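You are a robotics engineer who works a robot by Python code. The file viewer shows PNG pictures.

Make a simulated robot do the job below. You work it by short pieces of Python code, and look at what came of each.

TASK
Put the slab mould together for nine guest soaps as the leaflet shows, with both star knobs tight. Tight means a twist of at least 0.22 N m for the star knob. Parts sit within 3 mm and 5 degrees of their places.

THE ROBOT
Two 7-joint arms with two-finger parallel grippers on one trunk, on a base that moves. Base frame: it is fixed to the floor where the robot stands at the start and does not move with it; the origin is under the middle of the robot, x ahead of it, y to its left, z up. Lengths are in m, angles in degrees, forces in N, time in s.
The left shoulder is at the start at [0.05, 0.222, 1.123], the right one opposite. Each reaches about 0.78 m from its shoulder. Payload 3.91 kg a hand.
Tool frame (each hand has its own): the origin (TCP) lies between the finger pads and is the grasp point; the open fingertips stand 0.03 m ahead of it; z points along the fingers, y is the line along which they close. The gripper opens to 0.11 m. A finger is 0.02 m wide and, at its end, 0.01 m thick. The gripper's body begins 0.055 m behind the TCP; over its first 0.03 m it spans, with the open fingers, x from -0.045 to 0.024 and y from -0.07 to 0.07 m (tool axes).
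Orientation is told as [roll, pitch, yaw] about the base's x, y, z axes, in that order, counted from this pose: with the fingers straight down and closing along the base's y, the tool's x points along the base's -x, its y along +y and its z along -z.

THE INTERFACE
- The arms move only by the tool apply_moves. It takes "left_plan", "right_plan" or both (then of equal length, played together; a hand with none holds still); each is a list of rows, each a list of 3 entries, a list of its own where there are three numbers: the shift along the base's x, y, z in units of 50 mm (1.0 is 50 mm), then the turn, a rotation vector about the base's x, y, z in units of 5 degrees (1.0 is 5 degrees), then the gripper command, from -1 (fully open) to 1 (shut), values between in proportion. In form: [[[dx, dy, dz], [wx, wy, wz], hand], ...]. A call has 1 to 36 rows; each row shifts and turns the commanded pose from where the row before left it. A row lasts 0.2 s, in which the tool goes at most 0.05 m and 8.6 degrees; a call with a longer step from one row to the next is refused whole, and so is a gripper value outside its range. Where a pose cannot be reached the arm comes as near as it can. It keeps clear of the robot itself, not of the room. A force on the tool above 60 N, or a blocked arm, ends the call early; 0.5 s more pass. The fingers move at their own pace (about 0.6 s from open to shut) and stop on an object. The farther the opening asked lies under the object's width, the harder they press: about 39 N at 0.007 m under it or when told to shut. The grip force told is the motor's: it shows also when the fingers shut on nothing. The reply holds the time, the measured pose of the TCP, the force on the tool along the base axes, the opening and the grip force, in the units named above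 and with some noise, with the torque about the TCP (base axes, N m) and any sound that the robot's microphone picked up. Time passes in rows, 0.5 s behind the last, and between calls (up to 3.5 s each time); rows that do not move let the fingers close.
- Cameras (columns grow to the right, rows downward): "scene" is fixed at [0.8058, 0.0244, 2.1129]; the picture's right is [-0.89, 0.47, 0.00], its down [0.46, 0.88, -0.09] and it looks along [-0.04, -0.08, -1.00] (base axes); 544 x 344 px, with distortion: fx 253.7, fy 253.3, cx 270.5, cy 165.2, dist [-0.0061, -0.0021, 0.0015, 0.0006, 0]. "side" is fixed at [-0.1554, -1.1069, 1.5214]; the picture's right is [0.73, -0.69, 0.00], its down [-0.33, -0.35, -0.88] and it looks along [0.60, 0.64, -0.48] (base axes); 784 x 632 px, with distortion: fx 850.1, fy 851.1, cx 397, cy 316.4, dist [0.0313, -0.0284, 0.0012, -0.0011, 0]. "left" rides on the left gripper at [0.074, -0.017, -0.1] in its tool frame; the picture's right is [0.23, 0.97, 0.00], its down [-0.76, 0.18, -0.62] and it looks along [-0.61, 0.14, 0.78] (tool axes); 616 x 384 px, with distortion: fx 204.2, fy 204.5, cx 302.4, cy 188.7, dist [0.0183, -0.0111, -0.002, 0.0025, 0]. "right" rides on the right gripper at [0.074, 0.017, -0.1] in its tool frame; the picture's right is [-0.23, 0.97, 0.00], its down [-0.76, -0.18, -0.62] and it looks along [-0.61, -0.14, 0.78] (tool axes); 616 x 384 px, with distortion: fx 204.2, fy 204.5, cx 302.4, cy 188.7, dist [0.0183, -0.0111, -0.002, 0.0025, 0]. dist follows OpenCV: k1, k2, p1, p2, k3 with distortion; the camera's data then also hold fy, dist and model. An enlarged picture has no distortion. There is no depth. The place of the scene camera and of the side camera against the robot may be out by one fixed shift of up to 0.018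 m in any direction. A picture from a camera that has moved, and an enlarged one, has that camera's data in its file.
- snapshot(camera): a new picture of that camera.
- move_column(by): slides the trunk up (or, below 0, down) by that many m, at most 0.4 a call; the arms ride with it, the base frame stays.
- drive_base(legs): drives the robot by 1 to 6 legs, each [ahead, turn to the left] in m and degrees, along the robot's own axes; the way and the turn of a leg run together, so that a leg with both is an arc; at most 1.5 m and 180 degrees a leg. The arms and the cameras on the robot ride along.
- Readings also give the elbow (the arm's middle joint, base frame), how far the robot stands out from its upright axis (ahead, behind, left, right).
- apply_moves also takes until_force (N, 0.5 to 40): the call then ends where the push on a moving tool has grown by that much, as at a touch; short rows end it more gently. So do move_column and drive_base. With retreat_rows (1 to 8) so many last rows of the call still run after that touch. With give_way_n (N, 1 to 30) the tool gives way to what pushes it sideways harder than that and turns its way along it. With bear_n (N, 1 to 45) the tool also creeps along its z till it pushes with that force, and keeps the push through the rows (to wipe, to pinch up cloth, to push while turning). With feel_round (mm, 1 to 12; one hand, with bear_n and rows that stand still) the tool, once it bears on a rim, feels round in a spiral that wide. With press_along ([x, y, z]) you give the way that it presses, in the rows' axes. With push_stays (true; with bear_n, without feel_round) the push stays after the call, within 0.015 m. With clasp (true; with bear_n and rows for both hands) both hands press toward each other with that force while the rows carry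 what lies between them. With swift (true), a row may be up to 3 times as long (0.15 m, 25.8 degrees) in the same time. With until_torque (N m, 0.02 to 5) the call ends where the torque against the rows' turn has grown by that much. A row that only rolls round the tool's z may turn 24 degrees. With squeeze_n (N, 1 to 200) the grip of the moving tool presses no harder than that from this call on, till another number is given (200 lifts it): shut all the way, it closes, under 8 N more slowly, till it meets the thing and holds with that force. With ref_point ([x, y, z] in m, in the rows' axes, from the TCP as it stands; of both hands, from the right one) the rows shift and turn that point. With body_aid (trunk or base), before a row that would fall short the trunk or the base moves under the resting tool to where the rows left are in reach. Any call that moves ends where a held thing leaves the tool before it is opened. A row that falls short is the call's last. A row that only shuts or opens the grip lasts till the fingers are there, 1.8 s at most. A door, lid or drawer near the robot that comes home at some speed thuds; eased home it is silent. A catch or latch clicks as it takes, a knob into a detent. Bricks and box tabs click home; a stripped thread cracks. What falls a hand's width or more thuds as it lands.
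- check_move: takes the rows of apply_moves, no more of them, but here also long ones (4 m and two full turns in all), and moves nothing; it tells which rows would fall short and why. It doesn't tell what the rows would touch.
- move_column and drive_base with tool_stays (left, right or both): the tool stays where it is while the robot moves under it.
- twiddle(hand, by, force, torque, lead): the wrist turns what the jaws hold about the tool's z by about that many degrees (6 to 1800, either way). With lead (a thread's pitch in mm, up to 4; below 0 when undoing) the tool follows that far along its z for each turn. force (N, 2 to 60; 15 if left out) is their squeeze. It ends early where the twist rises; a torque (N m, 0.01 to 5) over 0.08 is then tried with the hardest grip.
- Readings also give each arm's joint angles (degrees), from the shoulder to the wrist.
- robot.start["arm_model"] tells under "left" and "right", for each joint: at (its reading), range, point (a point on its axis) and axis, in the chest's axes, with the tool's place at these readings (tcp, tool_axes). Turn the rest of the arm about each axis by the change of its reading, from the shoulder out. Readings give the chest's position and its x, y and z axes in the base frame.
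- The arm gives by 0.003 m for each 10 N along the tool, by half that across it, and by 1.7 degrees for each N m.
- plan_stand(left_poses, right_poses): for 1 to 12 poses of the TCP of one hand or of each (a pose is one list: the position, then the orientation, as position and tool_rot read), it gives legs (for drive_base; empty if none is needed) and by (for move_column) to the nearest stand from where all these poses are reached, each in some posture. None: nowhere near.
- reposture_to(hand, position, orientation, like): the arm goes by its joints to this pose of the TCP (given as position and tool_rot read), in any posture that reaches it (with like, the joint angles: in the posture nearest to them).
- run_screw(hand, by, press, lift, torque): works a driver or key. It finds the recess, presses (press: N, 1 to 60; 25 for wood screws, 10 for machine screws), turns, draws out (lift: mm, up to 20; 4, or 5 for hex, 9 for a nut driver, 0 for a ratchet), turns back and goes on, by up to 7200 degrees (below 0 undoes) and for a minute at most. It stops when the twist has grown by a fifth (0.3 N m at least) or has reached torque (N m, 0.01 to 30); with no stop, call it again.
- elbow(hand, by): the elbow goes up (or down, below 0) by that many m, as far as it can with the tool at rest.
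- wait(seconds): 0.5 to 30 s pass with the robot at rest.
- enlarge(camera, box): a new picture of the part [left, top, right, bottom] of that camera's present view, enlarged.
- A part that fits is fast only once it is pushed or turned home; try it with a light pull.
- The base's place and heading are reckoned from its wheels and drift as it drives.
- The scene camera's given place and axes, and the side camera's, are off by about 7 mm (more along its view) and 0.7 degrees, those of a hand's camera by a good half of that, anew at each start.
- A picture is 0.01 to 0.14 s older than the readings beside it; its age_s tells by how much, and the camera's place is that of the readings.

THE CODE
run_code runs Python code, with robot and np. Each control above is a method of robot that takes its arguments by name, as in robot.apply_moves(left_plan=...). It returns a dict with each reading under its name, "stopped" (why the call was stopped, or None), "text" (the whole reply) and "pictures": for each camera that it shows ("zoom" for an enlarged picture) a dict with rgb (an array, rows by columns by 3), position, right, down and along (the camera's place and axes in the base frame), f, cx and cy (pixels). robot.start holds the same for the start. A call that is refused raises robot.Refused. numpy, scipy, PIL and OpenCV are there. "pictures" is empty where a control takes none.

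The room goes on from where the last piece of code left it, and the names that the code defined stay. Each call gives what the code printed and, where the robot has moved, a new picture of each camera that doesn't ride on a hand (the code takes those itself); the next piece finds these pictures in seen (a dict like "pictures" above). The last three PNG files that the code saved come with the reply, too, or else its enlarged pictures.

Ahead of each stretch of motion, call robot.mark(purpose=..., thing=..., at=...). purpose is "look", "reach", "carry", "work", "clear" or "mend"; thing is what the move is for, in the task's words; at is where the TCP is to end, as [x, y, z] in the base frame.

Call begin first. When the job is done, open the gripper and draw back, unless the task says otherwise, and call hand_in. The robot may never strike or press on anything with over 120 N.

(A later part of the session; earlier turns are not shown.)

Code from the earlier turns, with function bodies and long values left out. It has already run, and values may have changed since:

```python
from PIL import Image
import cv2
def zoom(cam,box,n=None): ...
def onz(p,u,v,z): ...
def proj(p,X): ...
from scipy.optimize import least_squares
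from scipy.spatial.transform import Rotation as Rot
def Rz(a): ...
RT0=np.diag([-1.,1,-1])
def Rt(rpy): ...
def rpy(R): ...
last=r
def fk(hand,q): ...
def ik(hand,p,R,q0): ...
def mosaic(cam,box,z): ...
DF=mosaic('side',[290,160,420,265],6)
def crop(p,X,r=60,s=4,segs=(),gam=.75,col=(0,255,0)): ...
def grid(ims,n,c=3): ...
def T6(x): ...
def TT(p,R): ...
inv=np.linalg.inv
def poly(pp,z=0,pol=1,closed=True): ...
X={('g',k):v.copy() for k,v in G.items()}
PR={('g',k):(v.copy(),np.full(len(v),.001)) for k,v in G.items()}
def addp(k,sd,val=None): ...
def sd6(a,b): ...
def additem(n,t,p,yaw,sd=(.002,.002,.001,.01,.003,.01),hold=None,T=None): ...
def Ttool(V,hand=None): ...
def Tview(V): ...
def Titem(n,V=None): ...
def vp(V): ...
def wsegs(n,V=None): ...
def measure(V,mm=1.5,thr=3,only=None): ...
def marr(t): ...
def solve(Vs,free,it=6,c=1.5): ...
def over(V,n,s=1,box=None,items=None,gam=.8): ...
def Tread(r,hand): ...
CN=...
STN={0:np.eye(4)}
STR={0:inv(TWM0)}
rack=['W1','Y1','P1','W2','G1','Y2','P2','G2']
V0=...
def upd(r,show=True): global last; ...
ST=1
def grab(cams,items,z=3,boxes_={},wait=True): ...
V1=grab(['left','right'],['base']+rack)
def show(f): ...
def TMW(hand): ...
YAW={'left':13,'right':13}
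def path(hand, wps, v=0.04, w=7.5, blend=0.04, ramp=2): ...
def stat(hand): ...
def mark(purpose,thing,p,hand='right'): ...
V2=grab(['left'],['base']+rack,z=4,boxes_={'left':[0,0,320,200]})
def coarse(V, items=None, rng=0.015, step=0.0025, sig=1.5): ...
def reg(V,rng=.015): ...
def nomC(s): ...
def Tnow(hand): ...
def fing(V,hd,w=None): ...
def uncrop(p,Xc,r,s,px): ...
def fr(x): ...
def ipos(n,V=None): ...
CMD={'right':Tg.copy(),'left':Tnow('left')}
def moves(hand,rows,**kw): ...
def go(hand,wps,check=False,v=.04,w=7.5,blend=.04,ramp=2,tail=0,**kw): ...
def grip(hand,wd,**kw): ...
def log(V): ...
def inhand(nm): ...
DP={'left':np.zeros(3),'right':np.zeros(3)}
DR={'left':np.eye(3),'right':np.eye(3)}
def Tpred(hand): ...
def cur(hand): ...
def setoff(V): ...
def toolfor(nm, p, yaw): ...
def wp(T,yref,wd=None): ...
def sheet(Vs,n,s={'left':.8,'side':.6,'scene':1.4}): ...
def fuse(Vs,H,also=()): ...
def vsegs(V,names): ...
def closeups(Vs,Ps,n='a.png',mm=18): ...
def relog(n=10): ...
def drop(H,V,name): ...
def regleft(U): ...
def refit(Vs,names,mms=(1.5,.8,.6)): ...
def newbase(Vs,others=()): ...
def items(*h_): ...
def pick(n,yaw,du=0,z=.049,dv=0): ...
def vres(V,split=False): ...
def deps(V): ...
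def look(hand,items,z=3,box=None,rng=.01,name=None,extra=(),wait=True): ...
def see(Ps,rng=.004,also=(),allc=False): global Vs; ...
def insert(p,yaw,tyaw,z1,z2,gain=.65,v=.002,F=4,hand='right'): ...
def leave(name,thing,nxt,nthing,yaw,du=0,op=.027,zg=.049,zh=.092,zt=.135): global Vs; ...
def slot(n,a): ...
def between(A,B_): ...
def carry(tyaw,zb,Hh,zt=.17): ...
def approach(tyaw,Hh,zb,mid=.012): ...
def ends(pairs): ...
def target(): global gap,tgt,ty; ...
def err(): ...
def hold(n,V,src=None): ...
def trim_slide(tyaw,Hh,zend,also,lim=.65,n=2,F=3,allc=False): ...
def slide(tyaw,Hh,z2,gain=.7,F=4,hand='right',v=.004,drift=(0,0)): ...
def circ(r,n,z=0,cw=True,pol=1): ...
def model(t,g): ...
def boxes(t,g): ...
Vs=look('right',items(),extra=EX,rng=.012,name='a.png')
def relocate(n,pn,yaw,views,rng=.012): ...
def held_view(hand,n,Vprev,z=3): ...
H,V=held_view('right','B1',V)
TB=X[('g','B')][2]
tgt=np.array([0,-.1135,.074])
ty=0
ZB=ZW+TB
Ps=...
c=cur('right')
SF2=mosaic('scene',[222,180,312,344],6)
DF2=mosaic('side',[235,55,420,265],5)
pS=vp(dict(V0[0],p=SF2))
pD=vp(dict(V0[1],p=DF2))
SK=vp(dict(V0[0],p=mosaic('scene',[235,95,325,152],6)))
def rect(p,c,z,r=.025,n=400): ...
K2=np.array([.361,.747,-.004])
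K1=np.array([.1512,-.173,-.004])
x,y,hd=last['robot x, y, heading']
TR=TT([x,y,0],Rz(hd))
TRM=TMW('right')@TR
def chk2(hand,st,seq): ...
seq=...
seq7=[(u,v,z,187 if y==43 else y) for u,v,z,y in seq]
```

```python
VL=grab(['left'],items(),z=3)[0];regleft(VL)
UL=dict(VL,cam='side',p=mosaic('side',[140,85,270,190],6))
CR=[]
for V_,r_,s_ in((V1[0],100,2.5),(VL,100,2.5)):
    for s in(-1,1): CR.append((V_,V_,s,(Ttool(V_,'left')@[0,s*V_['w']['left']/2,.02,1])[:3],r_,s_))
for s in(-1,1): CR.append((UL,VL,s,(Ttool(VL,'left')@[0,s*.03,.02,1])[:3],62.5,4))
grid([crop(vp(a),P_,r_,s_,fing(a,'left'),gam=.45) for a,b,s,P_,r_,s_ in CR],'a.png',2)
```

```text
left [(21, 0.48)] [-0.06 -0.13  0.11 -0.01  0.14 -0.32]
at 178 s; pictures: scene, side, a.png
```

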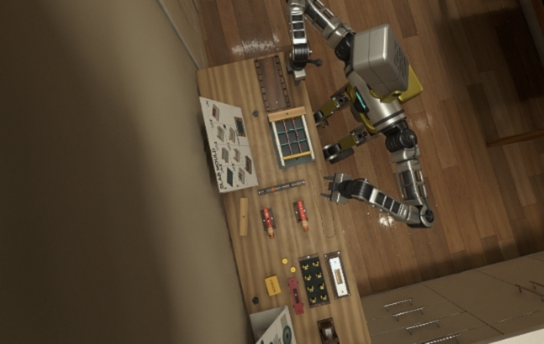

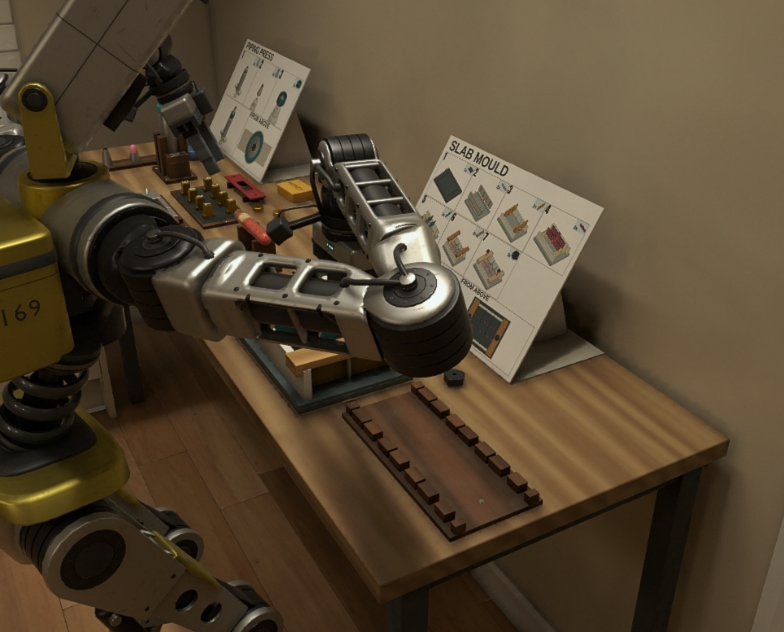

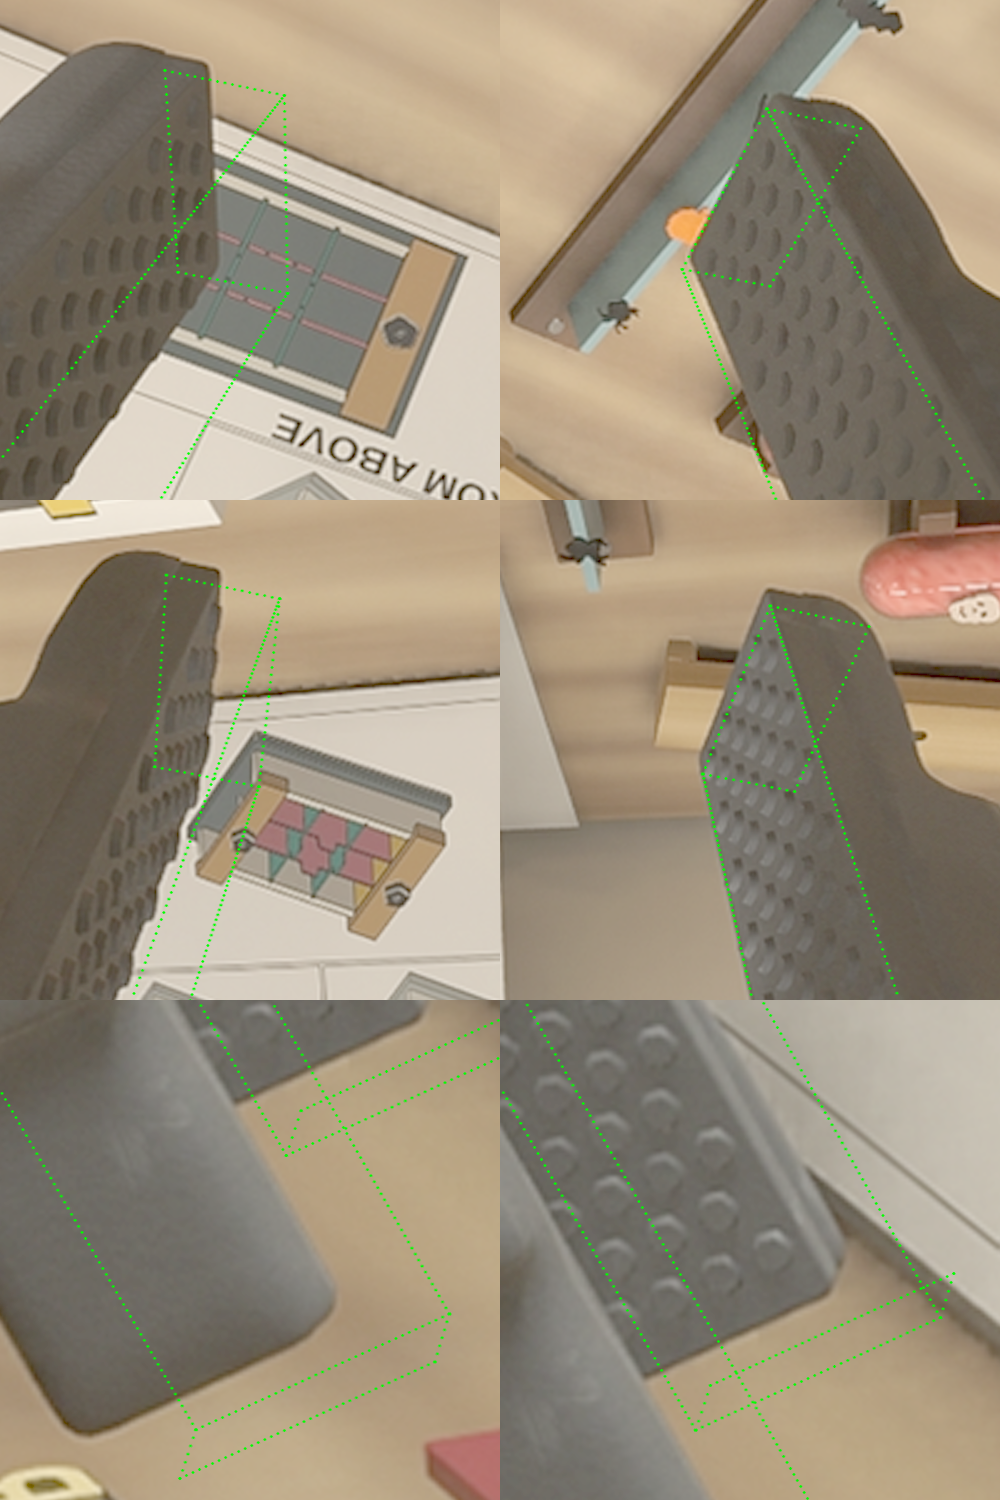

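```python
FO=[]
for i,pp in {0:[(1,(209,64)),(-1,(218,270)),(-2,(66,498))],1:[(1,(270,94)),(-1,(189,258)),(-2,(283,498))],2:[(1,(220,70)),(-2,(114,498))],3:[(1,(267,88)),(-1,(200,260)),(-2,(252,498))],5:[(-1,(331,295)),(-2,(165,2))]}.items():
    a,b,s,P_,r_,s_=CR[i]
    for sx,px in pp: FO.append((vp(a),Tview(b),s,sx,uncrop(vp(a),P_,r_,s_,px),.8 if i<5 else 1.5,b['w']['left']/2))
def fr(x):
    r=[];Hh=inv(CN['left']@T6(x[:6]))
    for p,Tc,s,sx,q,sd,w in FO:
        f=lambda z:proj(p,(Tc@Hh@[np.sign(sx)*(.01+x[7]),s*(w+x[6]),z,1])[:3])
        if abs(sx)==1: r+=list((f(.03)-q)/sd)
        else: a,b=f(.03),f(-.02);t=(b-a)/np.linalg.norm(b-a);r.append((t[0]*(q-a)[1]-t[1]*(q-a)[0])/sd)
    return np.r_[r,x[:6]/sd6(.005,.3),x[6]/.0005,x[7]/.001]
s_=least_squares(fr,np.zeros(8),x_scale=.001);print(s_.x*1000,s_.fun.round(1),np.sqrt(np.diag(inv(s_.jac.T@s_.jac)))*1000)
X[('c','left')]=s_.x[:6].copy();PR[('c','left')]=(s_.x[:6].copy(),np.array([.0006]*3+[.003]*3))
print(solve([V1[0],V2[0]],lambda k:k[0] in('st','e') and 'left' in k,it=12));show(lambda k:k in(('st',1,'left'),('st',1,'right'),('e',1,'left'),('e',2,'left')))
mark('reach','second clamp bar',(.327,.334,.021),'left')
upd(robot.drive_base(legs=[[0,-105.6],[-.5625,0],[0,20]]))
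def newstand(n):
    global ST,TR,TRM
    STN[n]=np.eye(4);STR[n]=STR[ST]
    for hd in('left','right'): addp(('st',n,hd),[.02,.02,.002,.002,.002,.03],X[('st',ST,hd)]);CMD[hd]=Tread(last,hd);DP[hd]=np.zeros(3);DR[hd]=np.eye(3)
    ST=n;h0=rpy(TRM[:3,:3]@RT0)[2];x,y,hd=last['robot x, y, heading'];TR=TT([x,y,0],Rz(hd));TRM=TMW('left')@TR;h1=rpy(TRM[:3,:3]@RT0)[2];print('robot in M',TRM[:3,3],h1)
    for hd in YAW: YAW[hd]+=h1-h0
newstand(2);stat('left')
```

```text
[ 4.1659  0.2641  8.8268 -3.5426 -2.1372  6.2426  0.7565 -0.2973] [-0.5  0.3  0.4 -0.3 -2.7  2.3 -0.3 -0.4 -0.3  2.   0.9  0.6  2.1 -0.9  0.1 -1.4  0.2 -1.9  1.8 -0.3 -2.1  0.8  0.1  1.8 -0.7 -0.4  1.2  1.5 -0.3] [0.4298 0.5195 0.303  3.6756 2.9032 1.2731 0.105  0.0693]
[(130, 0.3), (224, 0.44)]
('st', 1, 'left') [-5.23 -6.37  3.71  0.12  1.16  5.33] sd [2.33 2.24 1.75 2.51 2.56 4.6 ]
('st', 1, 'right') [-5.37 -3.16  2.8  -1.33 -1.67  3.38] sd [0.93 0.93 0.87 1.46 1.59 2.02]
('e', 1, 'left') [ 0.93  0.85 -2.08  1.26  2.29  0.18] sd [2.23 2.11 1.75 2.52 2.82 4.6 ]
('e', 2, 'left') [-1.77 -0.26 -1.01  1.05  4.41 -2.32] sd [2.12 2.17 1.88 2.98 2.56 4.32]
robot in M [-0.3772  0.5083 -0.8235] -70.8962813112882
left t 186.9 pos [ -4.8 228.5 254.5] rpy [   0.03  -23.82 -108.97] F [-0.5 -0.2  0.6] M [ 0.01 -0.02 -0.01] w 0.0588 g 0.0 q [102.1, 74.4, -75.6, 122.8, -78.0, 86.5, -167.3]
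at 187 s; pictures: scene, side
```

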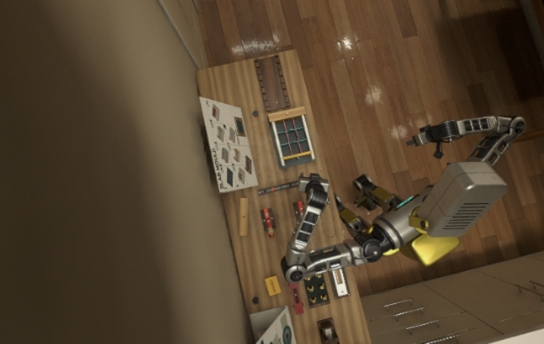

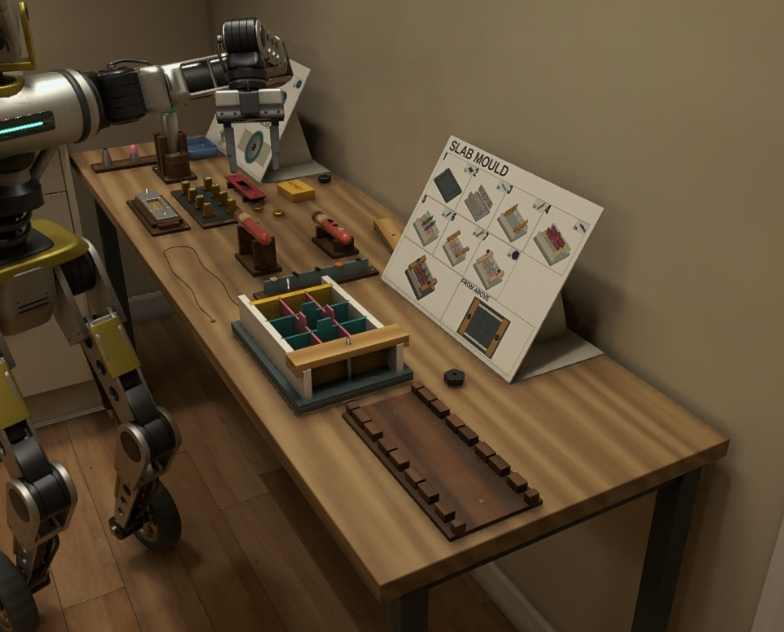

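```python
def regstand():
    V=grab(['left'],items())[0];k=('st',ST,'left');ke=('e',V['pose'],'left');PR[ke]=(X[ke].copy(),np.array(sd6(.0005,.08)));x0=X[k].copy();best=None
    for dy in(-2,-1,0,1,2):
        X[k]=x0+[0,0,0,0,0,np.radians(dy)];dlt,sc=coarse(V,rng=.027,step=.003)
        if best is None or sc>best[0]: best=(sc,dy,dlt)
    print(best);X[k]=x0+[*(-best[2]),0,0,np.radians(best[1])]
    for mm in(2.5,1.5,.8,.6): measure(V,mm);r=solve([V],lambda q:q in(k,ke))
    print(r,X[k]*1000,X[ke]*1000);setoff(V);stat('left');over(V,'a.png',.8)
    global TRM
    TRM=TMW('left')@TR;print('robot in M',TRM[:3,3],rpy(TRM[:3,:3]@RT0));return V
rack[:]=['B2'];V=regstand()
st=(*TRM[:2,3],rpy(TRM[:3,:3]@RT0)[2]);print(chk2('left',st,seq),chk2('left',st,seq7))
T=inv(TT([st[0],st[1],1.124+TRM[2,3]],Rz(st[2])))@TT([.361,.747,.012],Rt([0,0,43]));q,e=ik('left',T[:3,3],T[:3,:3],np.array([85,110,-90,45,-90,80,-130.]));print(q.round(),round(e,2),Rz(st[2])@fk('left',q)[2][3]+[st[0],st[1],.298])
```

```text
(np.float64(0.8950506889605477), 0, array([-0.002,  0.004, -0.   ]))
[(134, 0.43)] [ -3.5613 -11.0402   3.8577   2.6607  -0.5035   0.8901] [-0.0058  0.002  -0.0072 -0.3275  1.4161  0.1572]
left t 187.4 pos [ -2.8 223.1 256.3] rpy [   0.18  -23.67 -109.37] F [-0.   0.4 -0.2] M [-0.01  0.03  0.  ] w 0.0588 g 0.0 q [102.1, 74.4, -75.6, 122.8, -78.0, 86.5, -167.3]
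robot in M [-0.3719  0.5074 -0.8226] [  0.0765   0.135  -71.1508]
(17, 'every row is in reach') (20, 'every row is in reach')
[ 103.  116. -116.   43.  -83.   76. -138.] 0.0 [0.0809 0.7232 0.2645]
at 187 s; pictures: scene, side, a.png
```

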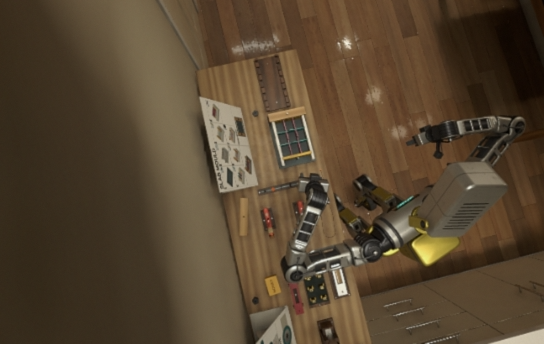

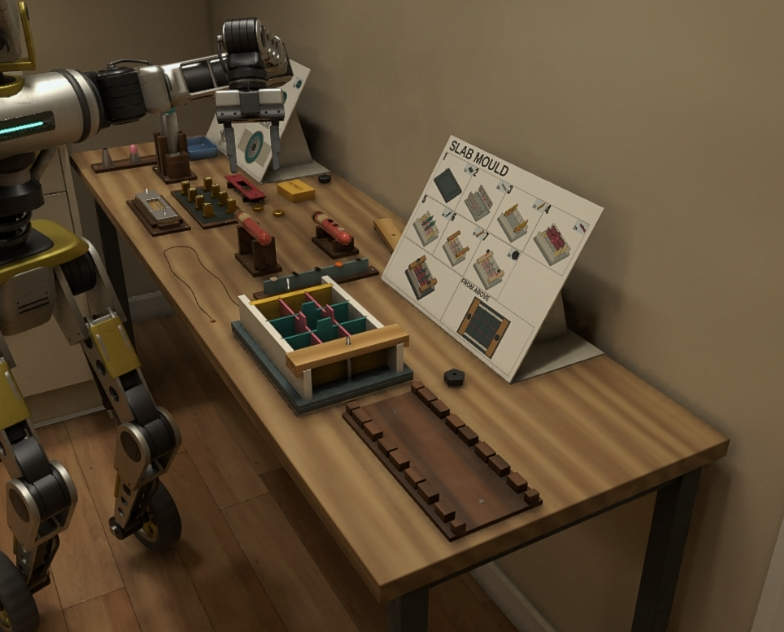

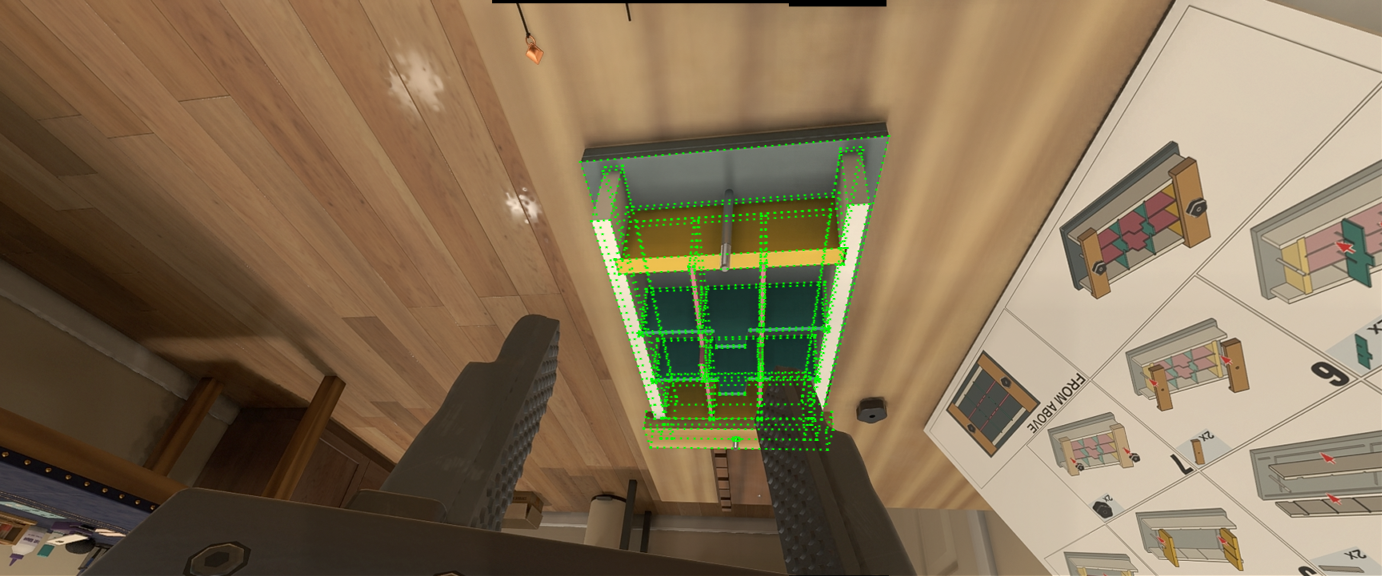

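```python
pw=Titem('B2')[:3,3];yb=ipos('B2')[5];mark('reach','second clamp bar',(pw[0],pw[1],.021),'left')
go('left',[(.2,.34,.19,50),(pw[0]-.002,pw[1],.11,yb),(pw[0],pw[1],.06,yb)],w=8.2,blend=[.06,.02])
V=look('left',items(),rng=.012,name='a.png')
```

```text
left joints allow a turn about the tool's z of: [120.0, -220.0]
left t 193.3 pos [327.1 334.3  60. ] rpy [-0.15  0.05 76.48] F [0.3 0.5 0.5] M [-0.02 -0.   -0.01] w 0.0588 g 0.1 q [83.3, 80.1, -92.8, 65.3, -87.1, 81.0, -47.8]
reg [1.3 0.5 0.5] 0.99 [(16, 0.38)] F [ 0.19  0.26 -0.22]
[325.9 334.4  59.6] [-0.06 -0.   76.29] cmd [-1.6  0.   0.8] [ 0.02 -0.01 -0.27] read [-3.3 -0.4  1.7] [-0.14  0.06 -0.06] cam [-2.7 -0.6  1.3] [-0.1   0.04 -0.02]
at 194 s; pictures: scene, side, a.png
```

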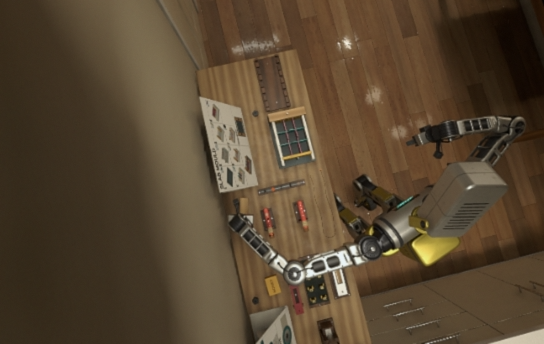

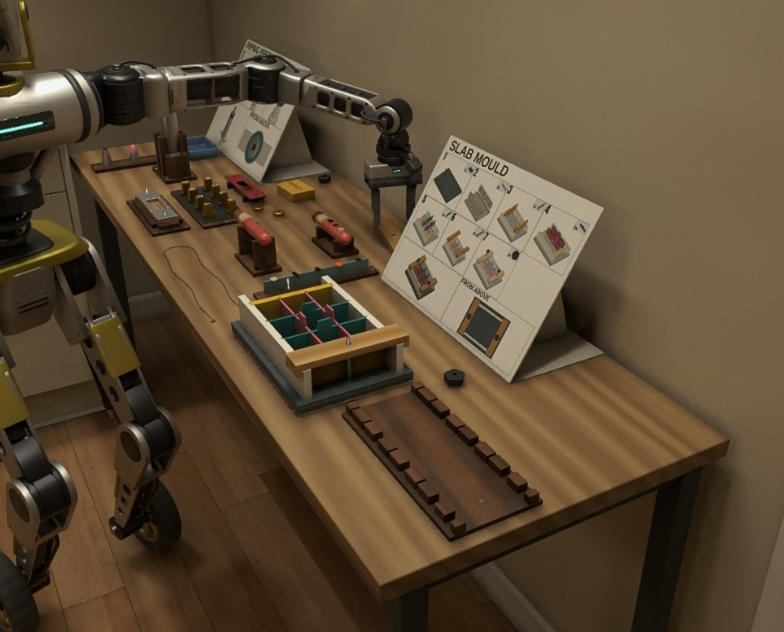

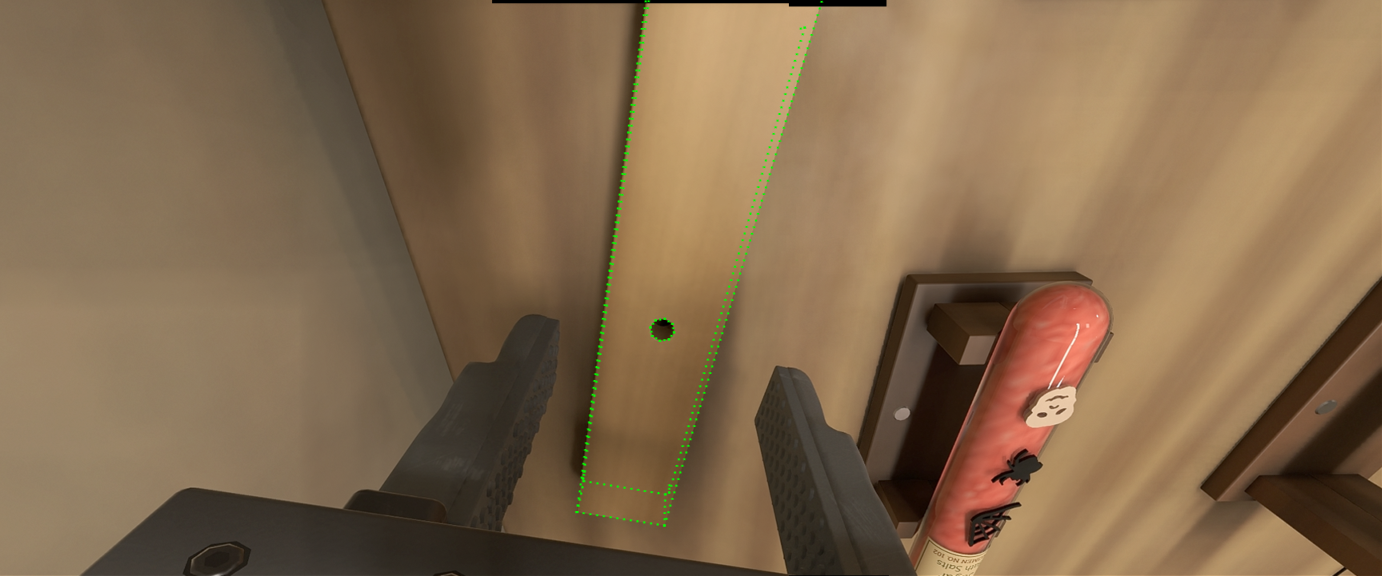

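```python
go('left',[(pw[0],pw[1],.0208,yb)],v=.015,ramp=1)
V=look('left',items(),rng=.005);assert np.abs(cur('left')[:3]-[pw[0],pw[1],.0208]).max()<.003 and cur('left')[2]>.0192
grip('left',0,squeeze_n=200);assert .036<last['left_gripper_width']<.042
rack.remove('B2');H,V=held_view('left','B2',V)
tgt=np.array([0,.1135,.074]);ty=0
mark('carry','second clamp bar',toolfor(H,[*tgt[:2],ZB],ty)[:3,3],'left')
c=cur('left');T=toolfor(H,[*tgt[:2],.074+TB+.011],0)
go('left',[(c[0]-.005,c[1],.14,yb),(.17,.26,.15,40),(*T[:2,3],.145,0),wp(T,0)],v=.03,blend=[.04,.05,.015])
def see(Ps,rng=.004,also=(),allc=True):
    global Vs
    Vs=look('left',items(H),extra=['side','scene'],rng=rng);fuse(Vs,H,also);closeups(Vs if allc else Vs[1:],Ps);relog(1)
Ps=[(0,.1135,.082),(-.085,.1,.06),(.085,.1,.06)]
see(Ps,rng=.01);over(Vs[0],'b.png',.8);print(err())
```

```text
left joints allow a turn about the tool's z of: [120.0, -220.0]
left t 194.9 pos [327.1 334.3  20.8] rpy [-0.   -0.   76.45] F [ 0.  -1.3  0.4] M [ 0.04  0.01 -0.01] w 0.0588 g 0.2 q [78.2, 78.0, -94.1, 62.6, -84.8, 75.0, -48.4]
reg [ 0.8  2.1 -1.7] 0.98 [(14, 0.7)] F [ 0.36 -0.36 -0.05]
[326.4 332.7  22.4] [ 0.13 -0.06 76.75] cmd [-2.3 -1.6  2.4] [0.11 0.1  0.03] read [-2.8 -0.8  2.7] [-0.09  0.05 -0.2 ] cam [-2.4 -0.5  2. ] [-0.09  0.03  0.05]
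left joints allow a turn about the tool's z of: [120.0, -220.0]
left t 195.9 pos [326.4 332.7  22.4] rpy [ 0.13 -0.06 76.75] F [-0.1  0.1  0.3] M [-0.03  0.01  0.  ] w 0.0394 g 38.9 q [78.2, 78.0, -94.1, 62.6, -84.9, 75.0, -48.4]
held [(14, 0.56)] [326.9  334.43  -0.06   0.01  -0.05  76.45] in tool [  1.79  -0.13 -22.46  -0.12   0.01  -0.31]
left joints allow a turn about the tool's z of: [100.0, -230.0]
left t 200.9 pos [ -1.8 113.6 119.1] rpy [0.1  0.17 0.31] F [-0.3 -0.1 -0.8] M [ 0.02 -0.    0.01] w 0.0394 g 39.2 q [92.1, 44.9, -91.7, 90.6, -88.4, 89.5, -63.2]
reg [-3.3 -1.7  0. ] 0.94 [(135, 0.53)] side base res 0.86; scene base res 0.55; F [-0.09 -0.51 -0.43]
fuse [(145, 0.49), (37, 0.45), (26, 0.63)] [  4.23 115.95  95.84   0.03   0.18  -0.12] sd [0.05 0.03 0.07 0.38 0.4  0.22] in tool [  2.18  -0.07 -22.92   0.22  -0.28  -0.38]
  held edges [('left', 10, np.float64(0.72)), ('side', 23, np.float64(0.41)), ('scene', 12, np.float64(0.82))]
[  2.2 116.1 118.8] [-0.19  0.46  0.26] cmd [1.7 0.9 2. ] [-0.18  0.39 -0.02] read [-0.5  0.6  2.9] [-0.24  0.29 -0.09] cam [-0.2  1.3  2.6] [-0.25  0.29 -0.09]
(np.float64(4.194093722405215), np.float64(2.6421323346001726))
at 201 s; pictures: scene, side, a.png, b.png
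```

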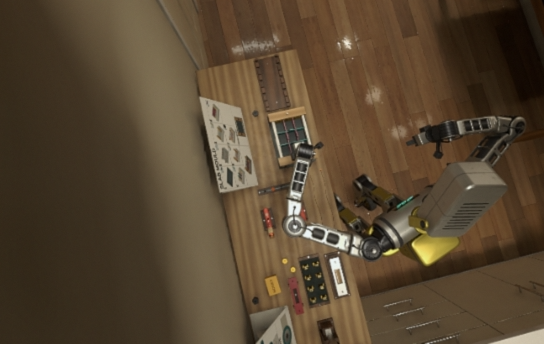

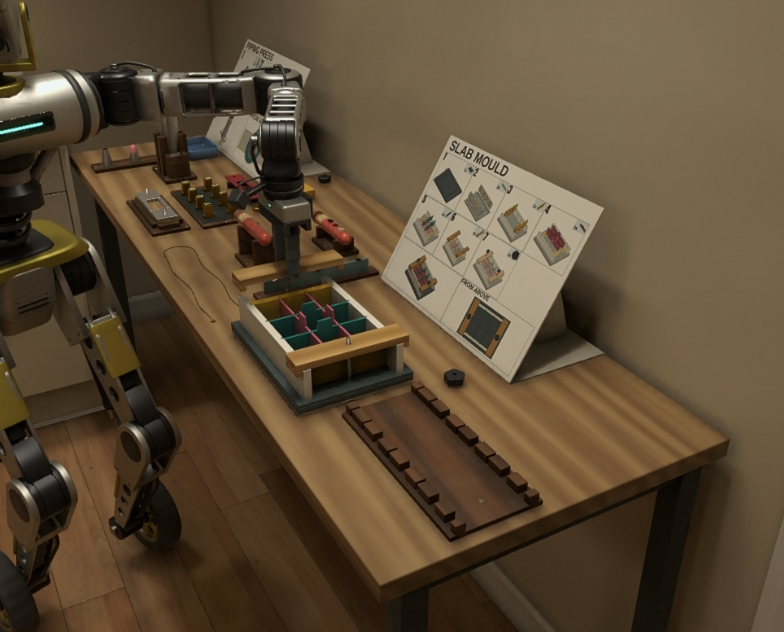

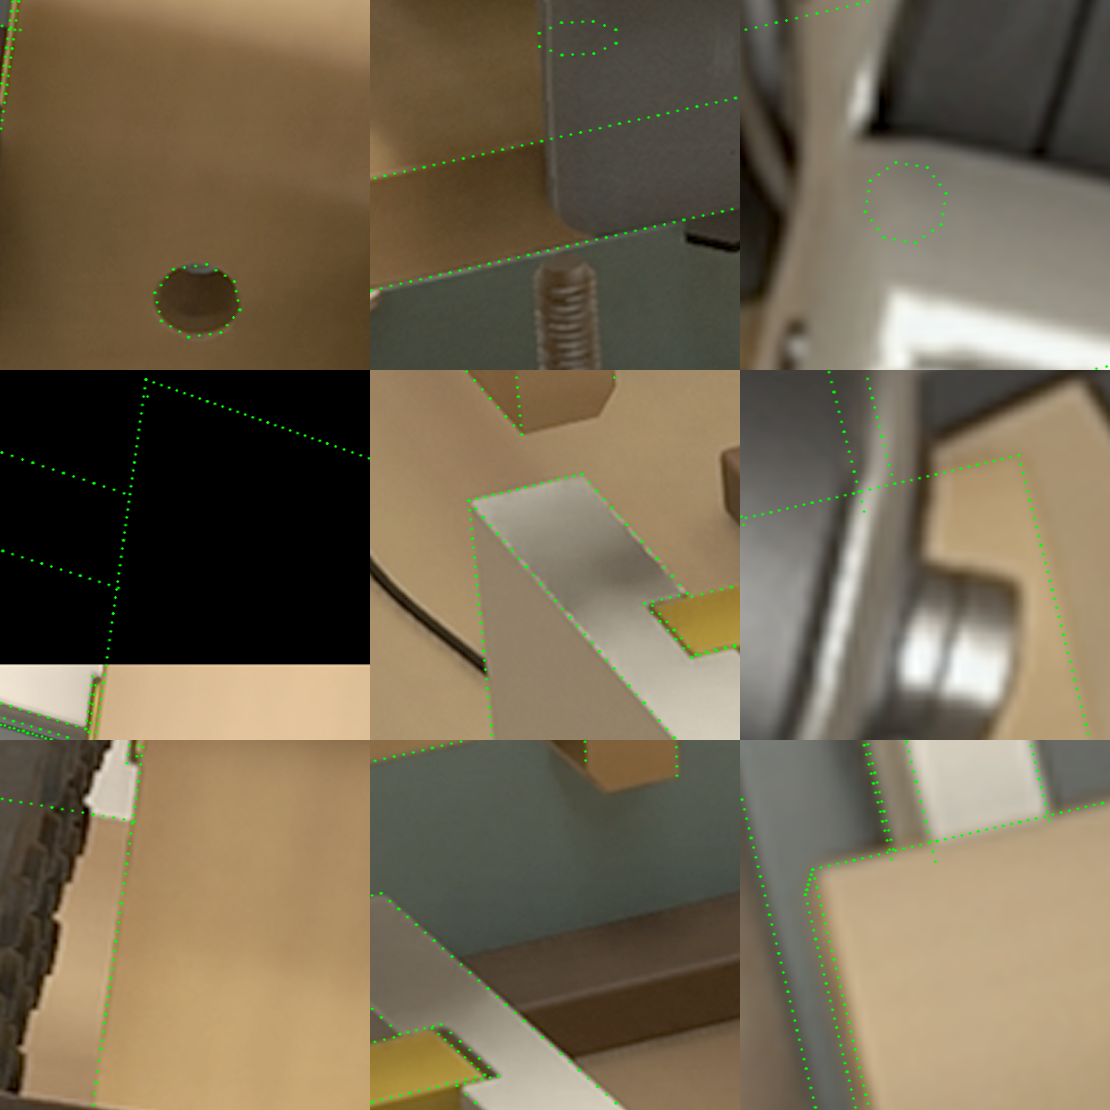

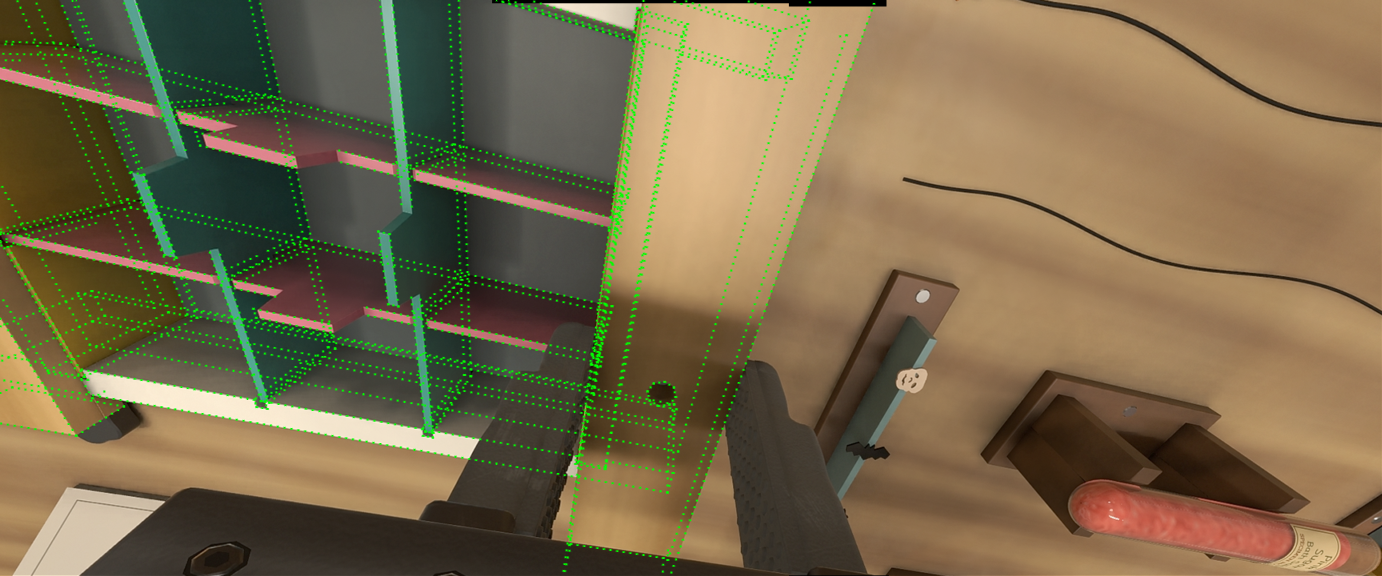

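```python
insert(tgt,ty,0,.074+TB+.005,.074+TB+.002,gain=.9,v=.004,F=None,hand='left')
see(Ps);print(err())
if max(err())<1.2:
    slide(0,TB,ZB-.001,F=4,gain=.7,hand='left')
    Ps=[(0,.1135,.065),(-.085,.095,.05),(.085,.095,.05)];see(Ps,rng=.005)
```

```text
left joints allow a turn about the tool's z of: [110.0, -230.0]
left t 202.4 pos [ -1.6 113.9 110.6] rpy [-0.21  0.3   0.36] F [-0.6  0.2 -1.1] M [-0.01 -0.    0.01] w 0.0394 g 38.6 q [91.2, 44.1, -92.0, 90.5, -89.0, 88.6, -62.5]
reg [ 1.7  0.3 -1. ] 0.96 [(125, 0.5)] side base res 0.85; scene base res 0.48; F [ 0.06 -0.33 -0.48]
fuse [(138, 0.51), (37, 0.51), (25, 0.63)] [ -0.8  113.78  88.25   0.21   0.2   -0.09] sd [0.04 0.04 0.07 0.36 0.4  0.22] in tool [  2.09  -0.12 -22.9    0.39  -0.27  -0.35]
  held edges [('left', 13, np.float64(0.51)), ('side', 23, np.float64(0.46)), ('scene', 11, np.float64(0.99))]
[ -2.7 114.  111.2] [-0.18  0.47  0.26] cmd [0.6 0.9 2.6] [-0.15  0.56 -0.12] read [0.2 1.3 2.4] [-0.23  0.3  -0.09] cam [-0.3  0.5  2.1] [-0.2   0.22 -0.15]
(np.float64(0.8413742502181992), np.float64(0.47357903578128246))
left joints allow a turn about the tool's z of: [110.0, -230.0]
left t 205.3 pos [ -2.2 113.8  83.4] rpy [-0.33  0.33  0.32] F [-0.  -0.   1.4] M [0.07 0.16 0.  ] w 0.0394 g 39.0 q [88.5, 43.7, -93.0, 90.0, -91.3, 85.8, -62.5]
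reg [ 0.8  1.3 -1.7] 0.95 [(101, 0.56)] side base res 0.97; scene base res 0.53; F [ 0.24 -0.08  1.41]
fuse [(107, 0.56), (35, 0.46), (26, 0.6)] [ -0.41 112.59  61.7    0.25  -0.02  -0.11] sd [0.04 0.03 0.07 0.39 0.43 0.27] in tool [  2.09  -0.12 -22.93   0.5   -0.22  -0.38]
  held edges [('left', 6, np.float64(0.57)), ('side', 20, np.float64(0.37)), ('scene', 12, np.float64(0.79))]
[ -2.4 112.8  84.6] [-0.24  0.2   0.26] cmd [ 0.4 -0.1  3.9] [-0.07  0.43 -0.18] read [-0.8 -0.3  3. ] [-0.1   0.43 -0.09] cam [0.4 1.  3. ] [-0.24  0.37 -0.08]
at 206 s; pictures: scene, side, a.png
```

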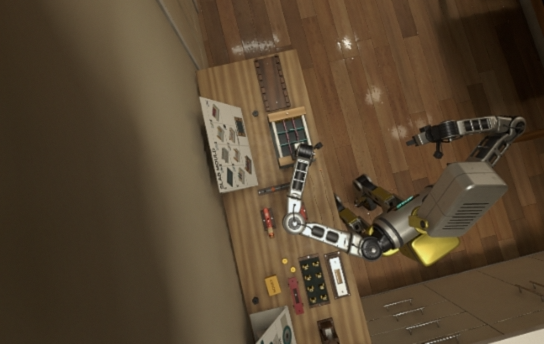

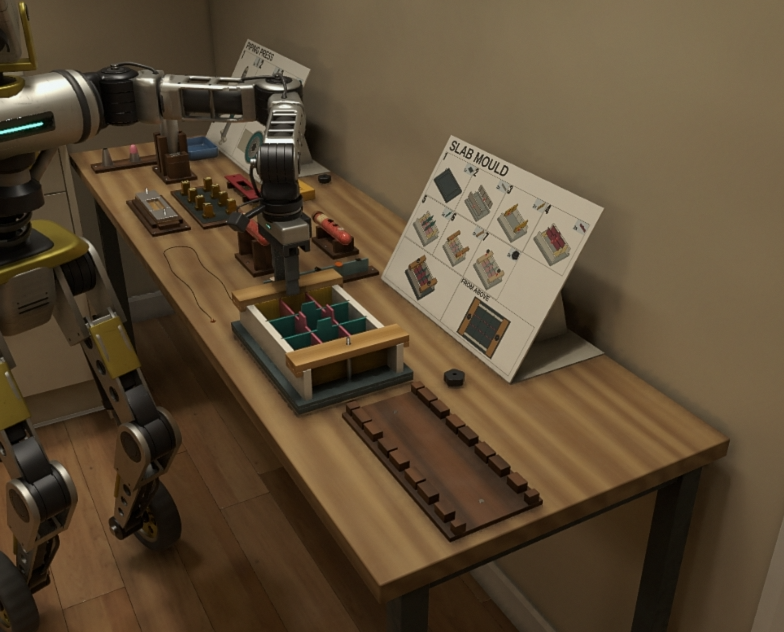

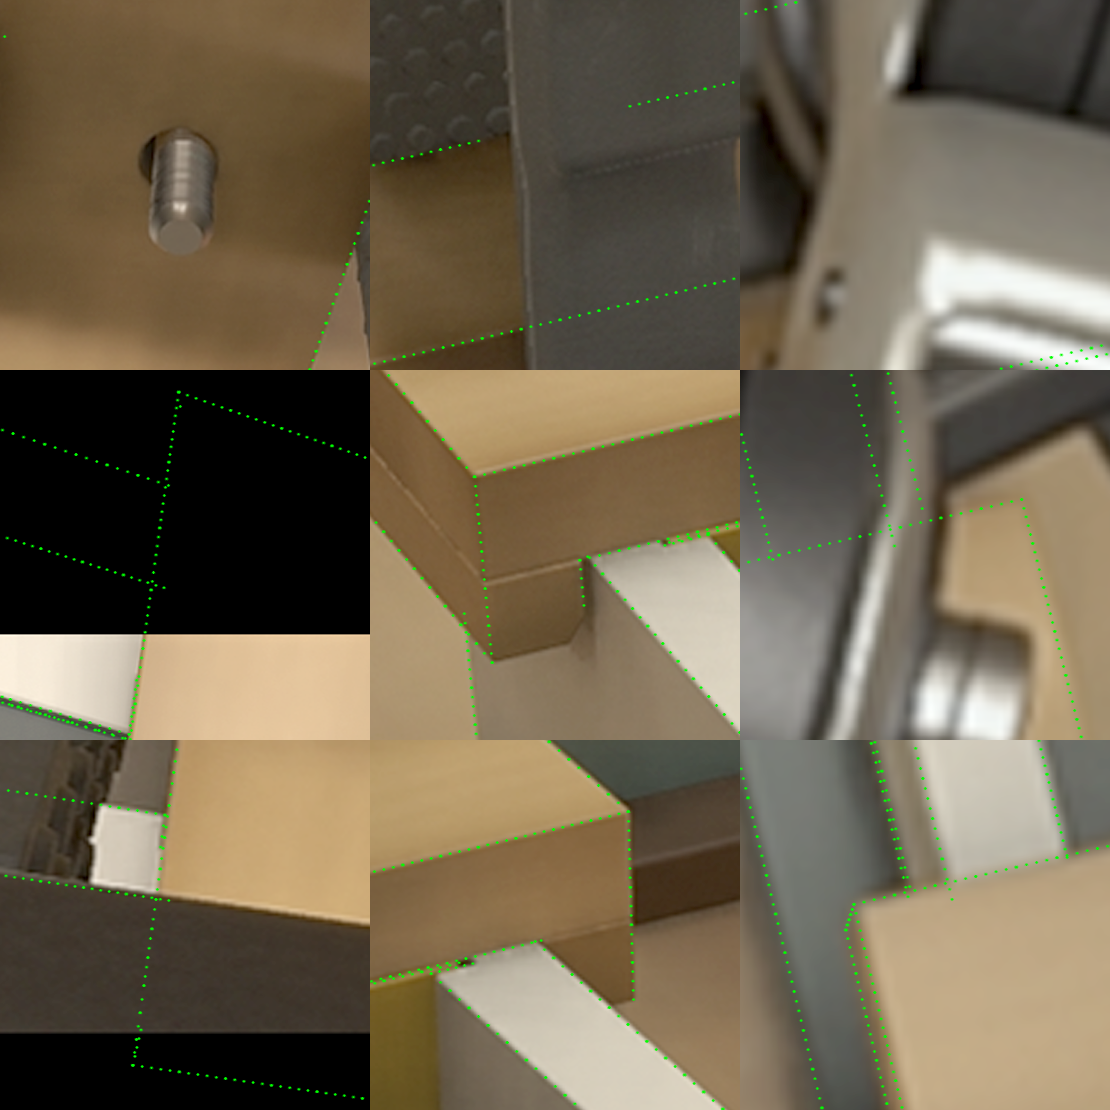

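```python
pZ=vp(dict(V0[1],p=zoom('side',[440,530,566,632],'a.png')))
U1=dict(Vs[1],p=mosaic('side',[215,110,345,300],5));U2=dict(Vs[2],p=mosaic('scene',[265,125,355,200],6));T=Ttool(Vs[0])
def boxsegs(lo,hi,T):
    import itertools
    C=[np.array(c) for c in itertools.product(*zip(lo,hi))]
    return [((T@np.r_[a,1])[:3],(T@np.r_[b,1])[:3]) for i,a in enumerate(C) for b in C[i+1:] if (a!=b).sum()==1]
sg=boxsegs([-.045,-.07,-.11],[.024,.07,-.055],T)
Image.fromarray(np.hstack([crop(vp(U1),T[:3,3]+[0,0,.11],380,1,sg,gam=.6),crop(vp(U2),T[:3,3]+[0,0,.11],152,2.5,sg,gam=.6)])).save('b.png')
```

```text
at 206 s; pictures: a.png, b.png
```

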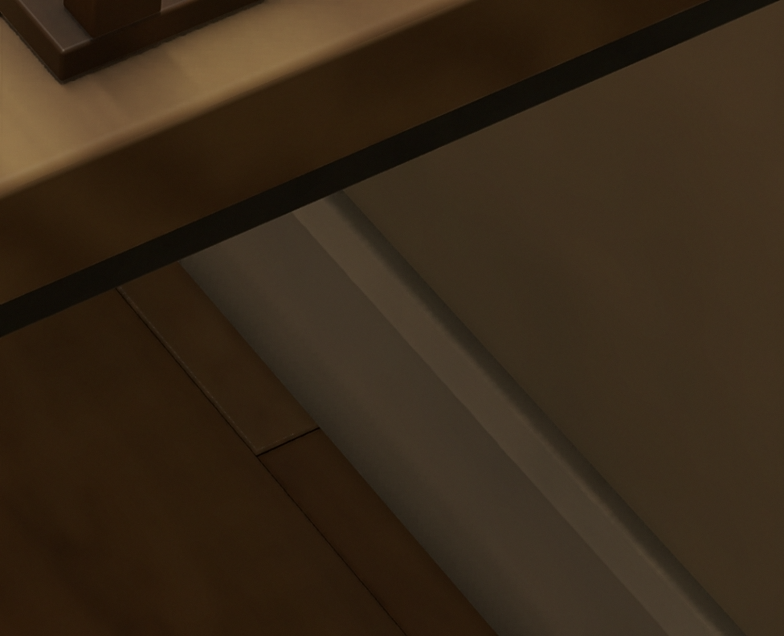

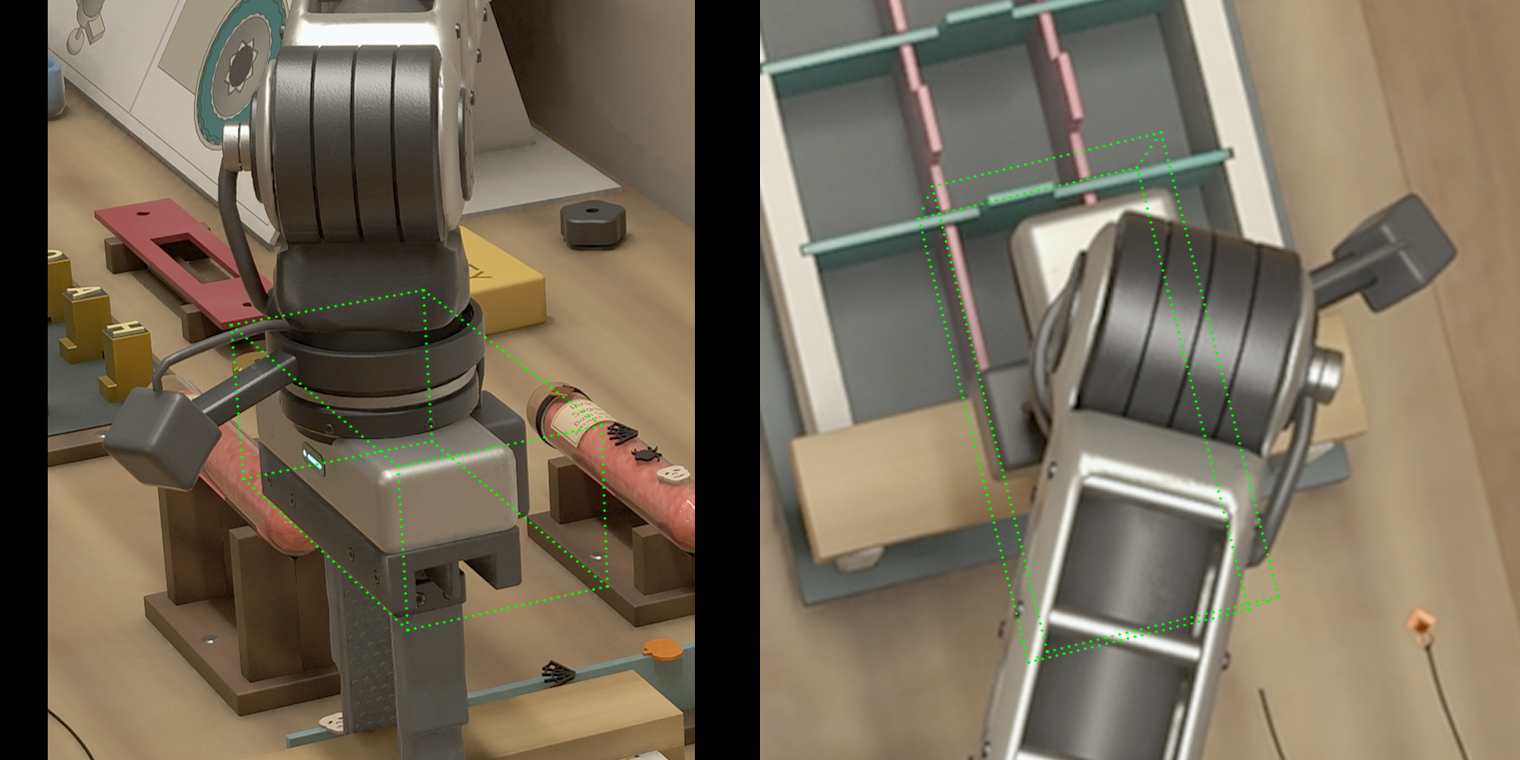

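```python
print('skirting foot',onz(pZ,320,428,-.8235),onz(pZ,497,634,-.8235))
_model3=model;_boxes3=boxes
def kout(g,n=20,z=0,dr=0):
    a=(np.arange(n)+.5)*2*np.pi/n;r=g[0]+dr+g[1]*np.cos(5*a)*1.2;return poly(list(zip(r*np.cos(a),r*np.sin(a))),z=z,pol=0)
def model(t,g):
    if t!='K': return _model3(t,g)
    return kout(g,z=-.0007)+circ(g[2],6)+kout(g,z=-g[3])
def boxes(t,g):
    if t!='K': return _boxes3(t,g)
    return [([-.0095,-.0095,-g[3]],[.0095,.0095,-.001]),([-.0125,-.005,-g[3]],[.0125,.005,-.001]),([-.005,-.0125,-g[3]],[.005,.0125,-.001])]
addp(('g','K'),[.0005]*4,[.0152,.0012,.003,.013])
additem('K2','K',[.361,.7465,-.004],-11,sd=(.002,.002,.001,.001,.001,.05));additem('K1','K',[.1512,-.173,-.004],-11,sd=(.002,.002,.001,.001,.001,.05))
VK=[dict(U,items=['K1'],m={}) for U in(V0[0],V1[0],V2[0],V1[1])]+[dict(V0[0],p=SF2,items=['K2'],m={}),dict(V0[1],p=DF,items=['K2'],m={}),dict(Vs[1],p=mosaic('side',[390,325,520,430],6),items=['K1'],m={})]
for mm in(1.2,.8,.6):
    for U in VK: measure(U,mm)
    r=solve(VK,lambda k:k in(('g','K'),('i','K1'),('i','K2')))
print(r,X[('g','K')]*1000,ipos('K1'),ipos('K2'));closeups([VK[1],VK[2],VK[6]],[K1-[0,0,.008]],'b.png',mm=22)
drop(H,Vs[0],'Bl');DP['left'][2]-=.001;DPM=DP['left'].copy();c=cur('left');mark('clear','second clamp bar',(c[0],c[1],.15),'left');grip('left',.052)
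rack[:]=['K2'];pw=Titem('K2')[:3,3];mark('reach','star knob',(pw[0],pw[1],.014),'left')
go('left',[(c[0],c[1],.16,0),(.27,.58,.15,43),(.355,.725,.07,43)],v=.04,blend=[.035,.08])
V=look('left',items(),rng=.012,name='a.png')
```

```text
skirting foot [ 0.4241  0.037  -0.8235] [ 0.4243 -0.0729 -0.8235]
[0, (1, 1.03), (4, 1.57), 0, 0, (15, 0.22), (20, 0.66)] [15.137   1.1993  2.9513 13.3884] [ 151.54 -172.72   -4.7    -0.01   -0.01   -8.97] [361.4  746.04  -4.25  -0.01   0.   -11.13]
left joints allow a turn about the tool's z of: [110.0, -230.0]
left t 206.4 pos [ -2.4 112.8  83.6] rpy [-0.24  0.2   0.26] F [ 0.4 -0.5  0.6] M [0.02 0.   0.02] w 0.0522 g 0.2 q [88.4, 43.7, -93.1, 90.0, -91.3, 85.7, -62.5]
left joints allow a turn about the tool's z of: [40.0, -300.0]
left t 211.3 pos [355. 725.  70.] rpy [ 0.31 -0.07 43.  ] F [-0.   0.6 -0.2] M [0.01 0.01 0.  ] w 0.0522 g 0.0 q [95.9, 118.7, -100.1, 54.1, -89.6, 84.4, -130.5]
reg [-2.  -0.3  8.8] 0.9 [(25, 0.43)] F [0.19 0.14 0.15]
[356.8 725.1  61.7] [ 0.25 -0.37 43.1 ] cmd [ 2.3  0.  -5.4] [ 0.09  0.17 -0.08] read [ 0.3 -0.8 -7.2] [-0.14 -0.05  0.05] cam [ 1.   0.2 -5.7] [-0.03  0.01 -0.  ]
at 212 s; pictures: scene, side, b.png, a.png
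```

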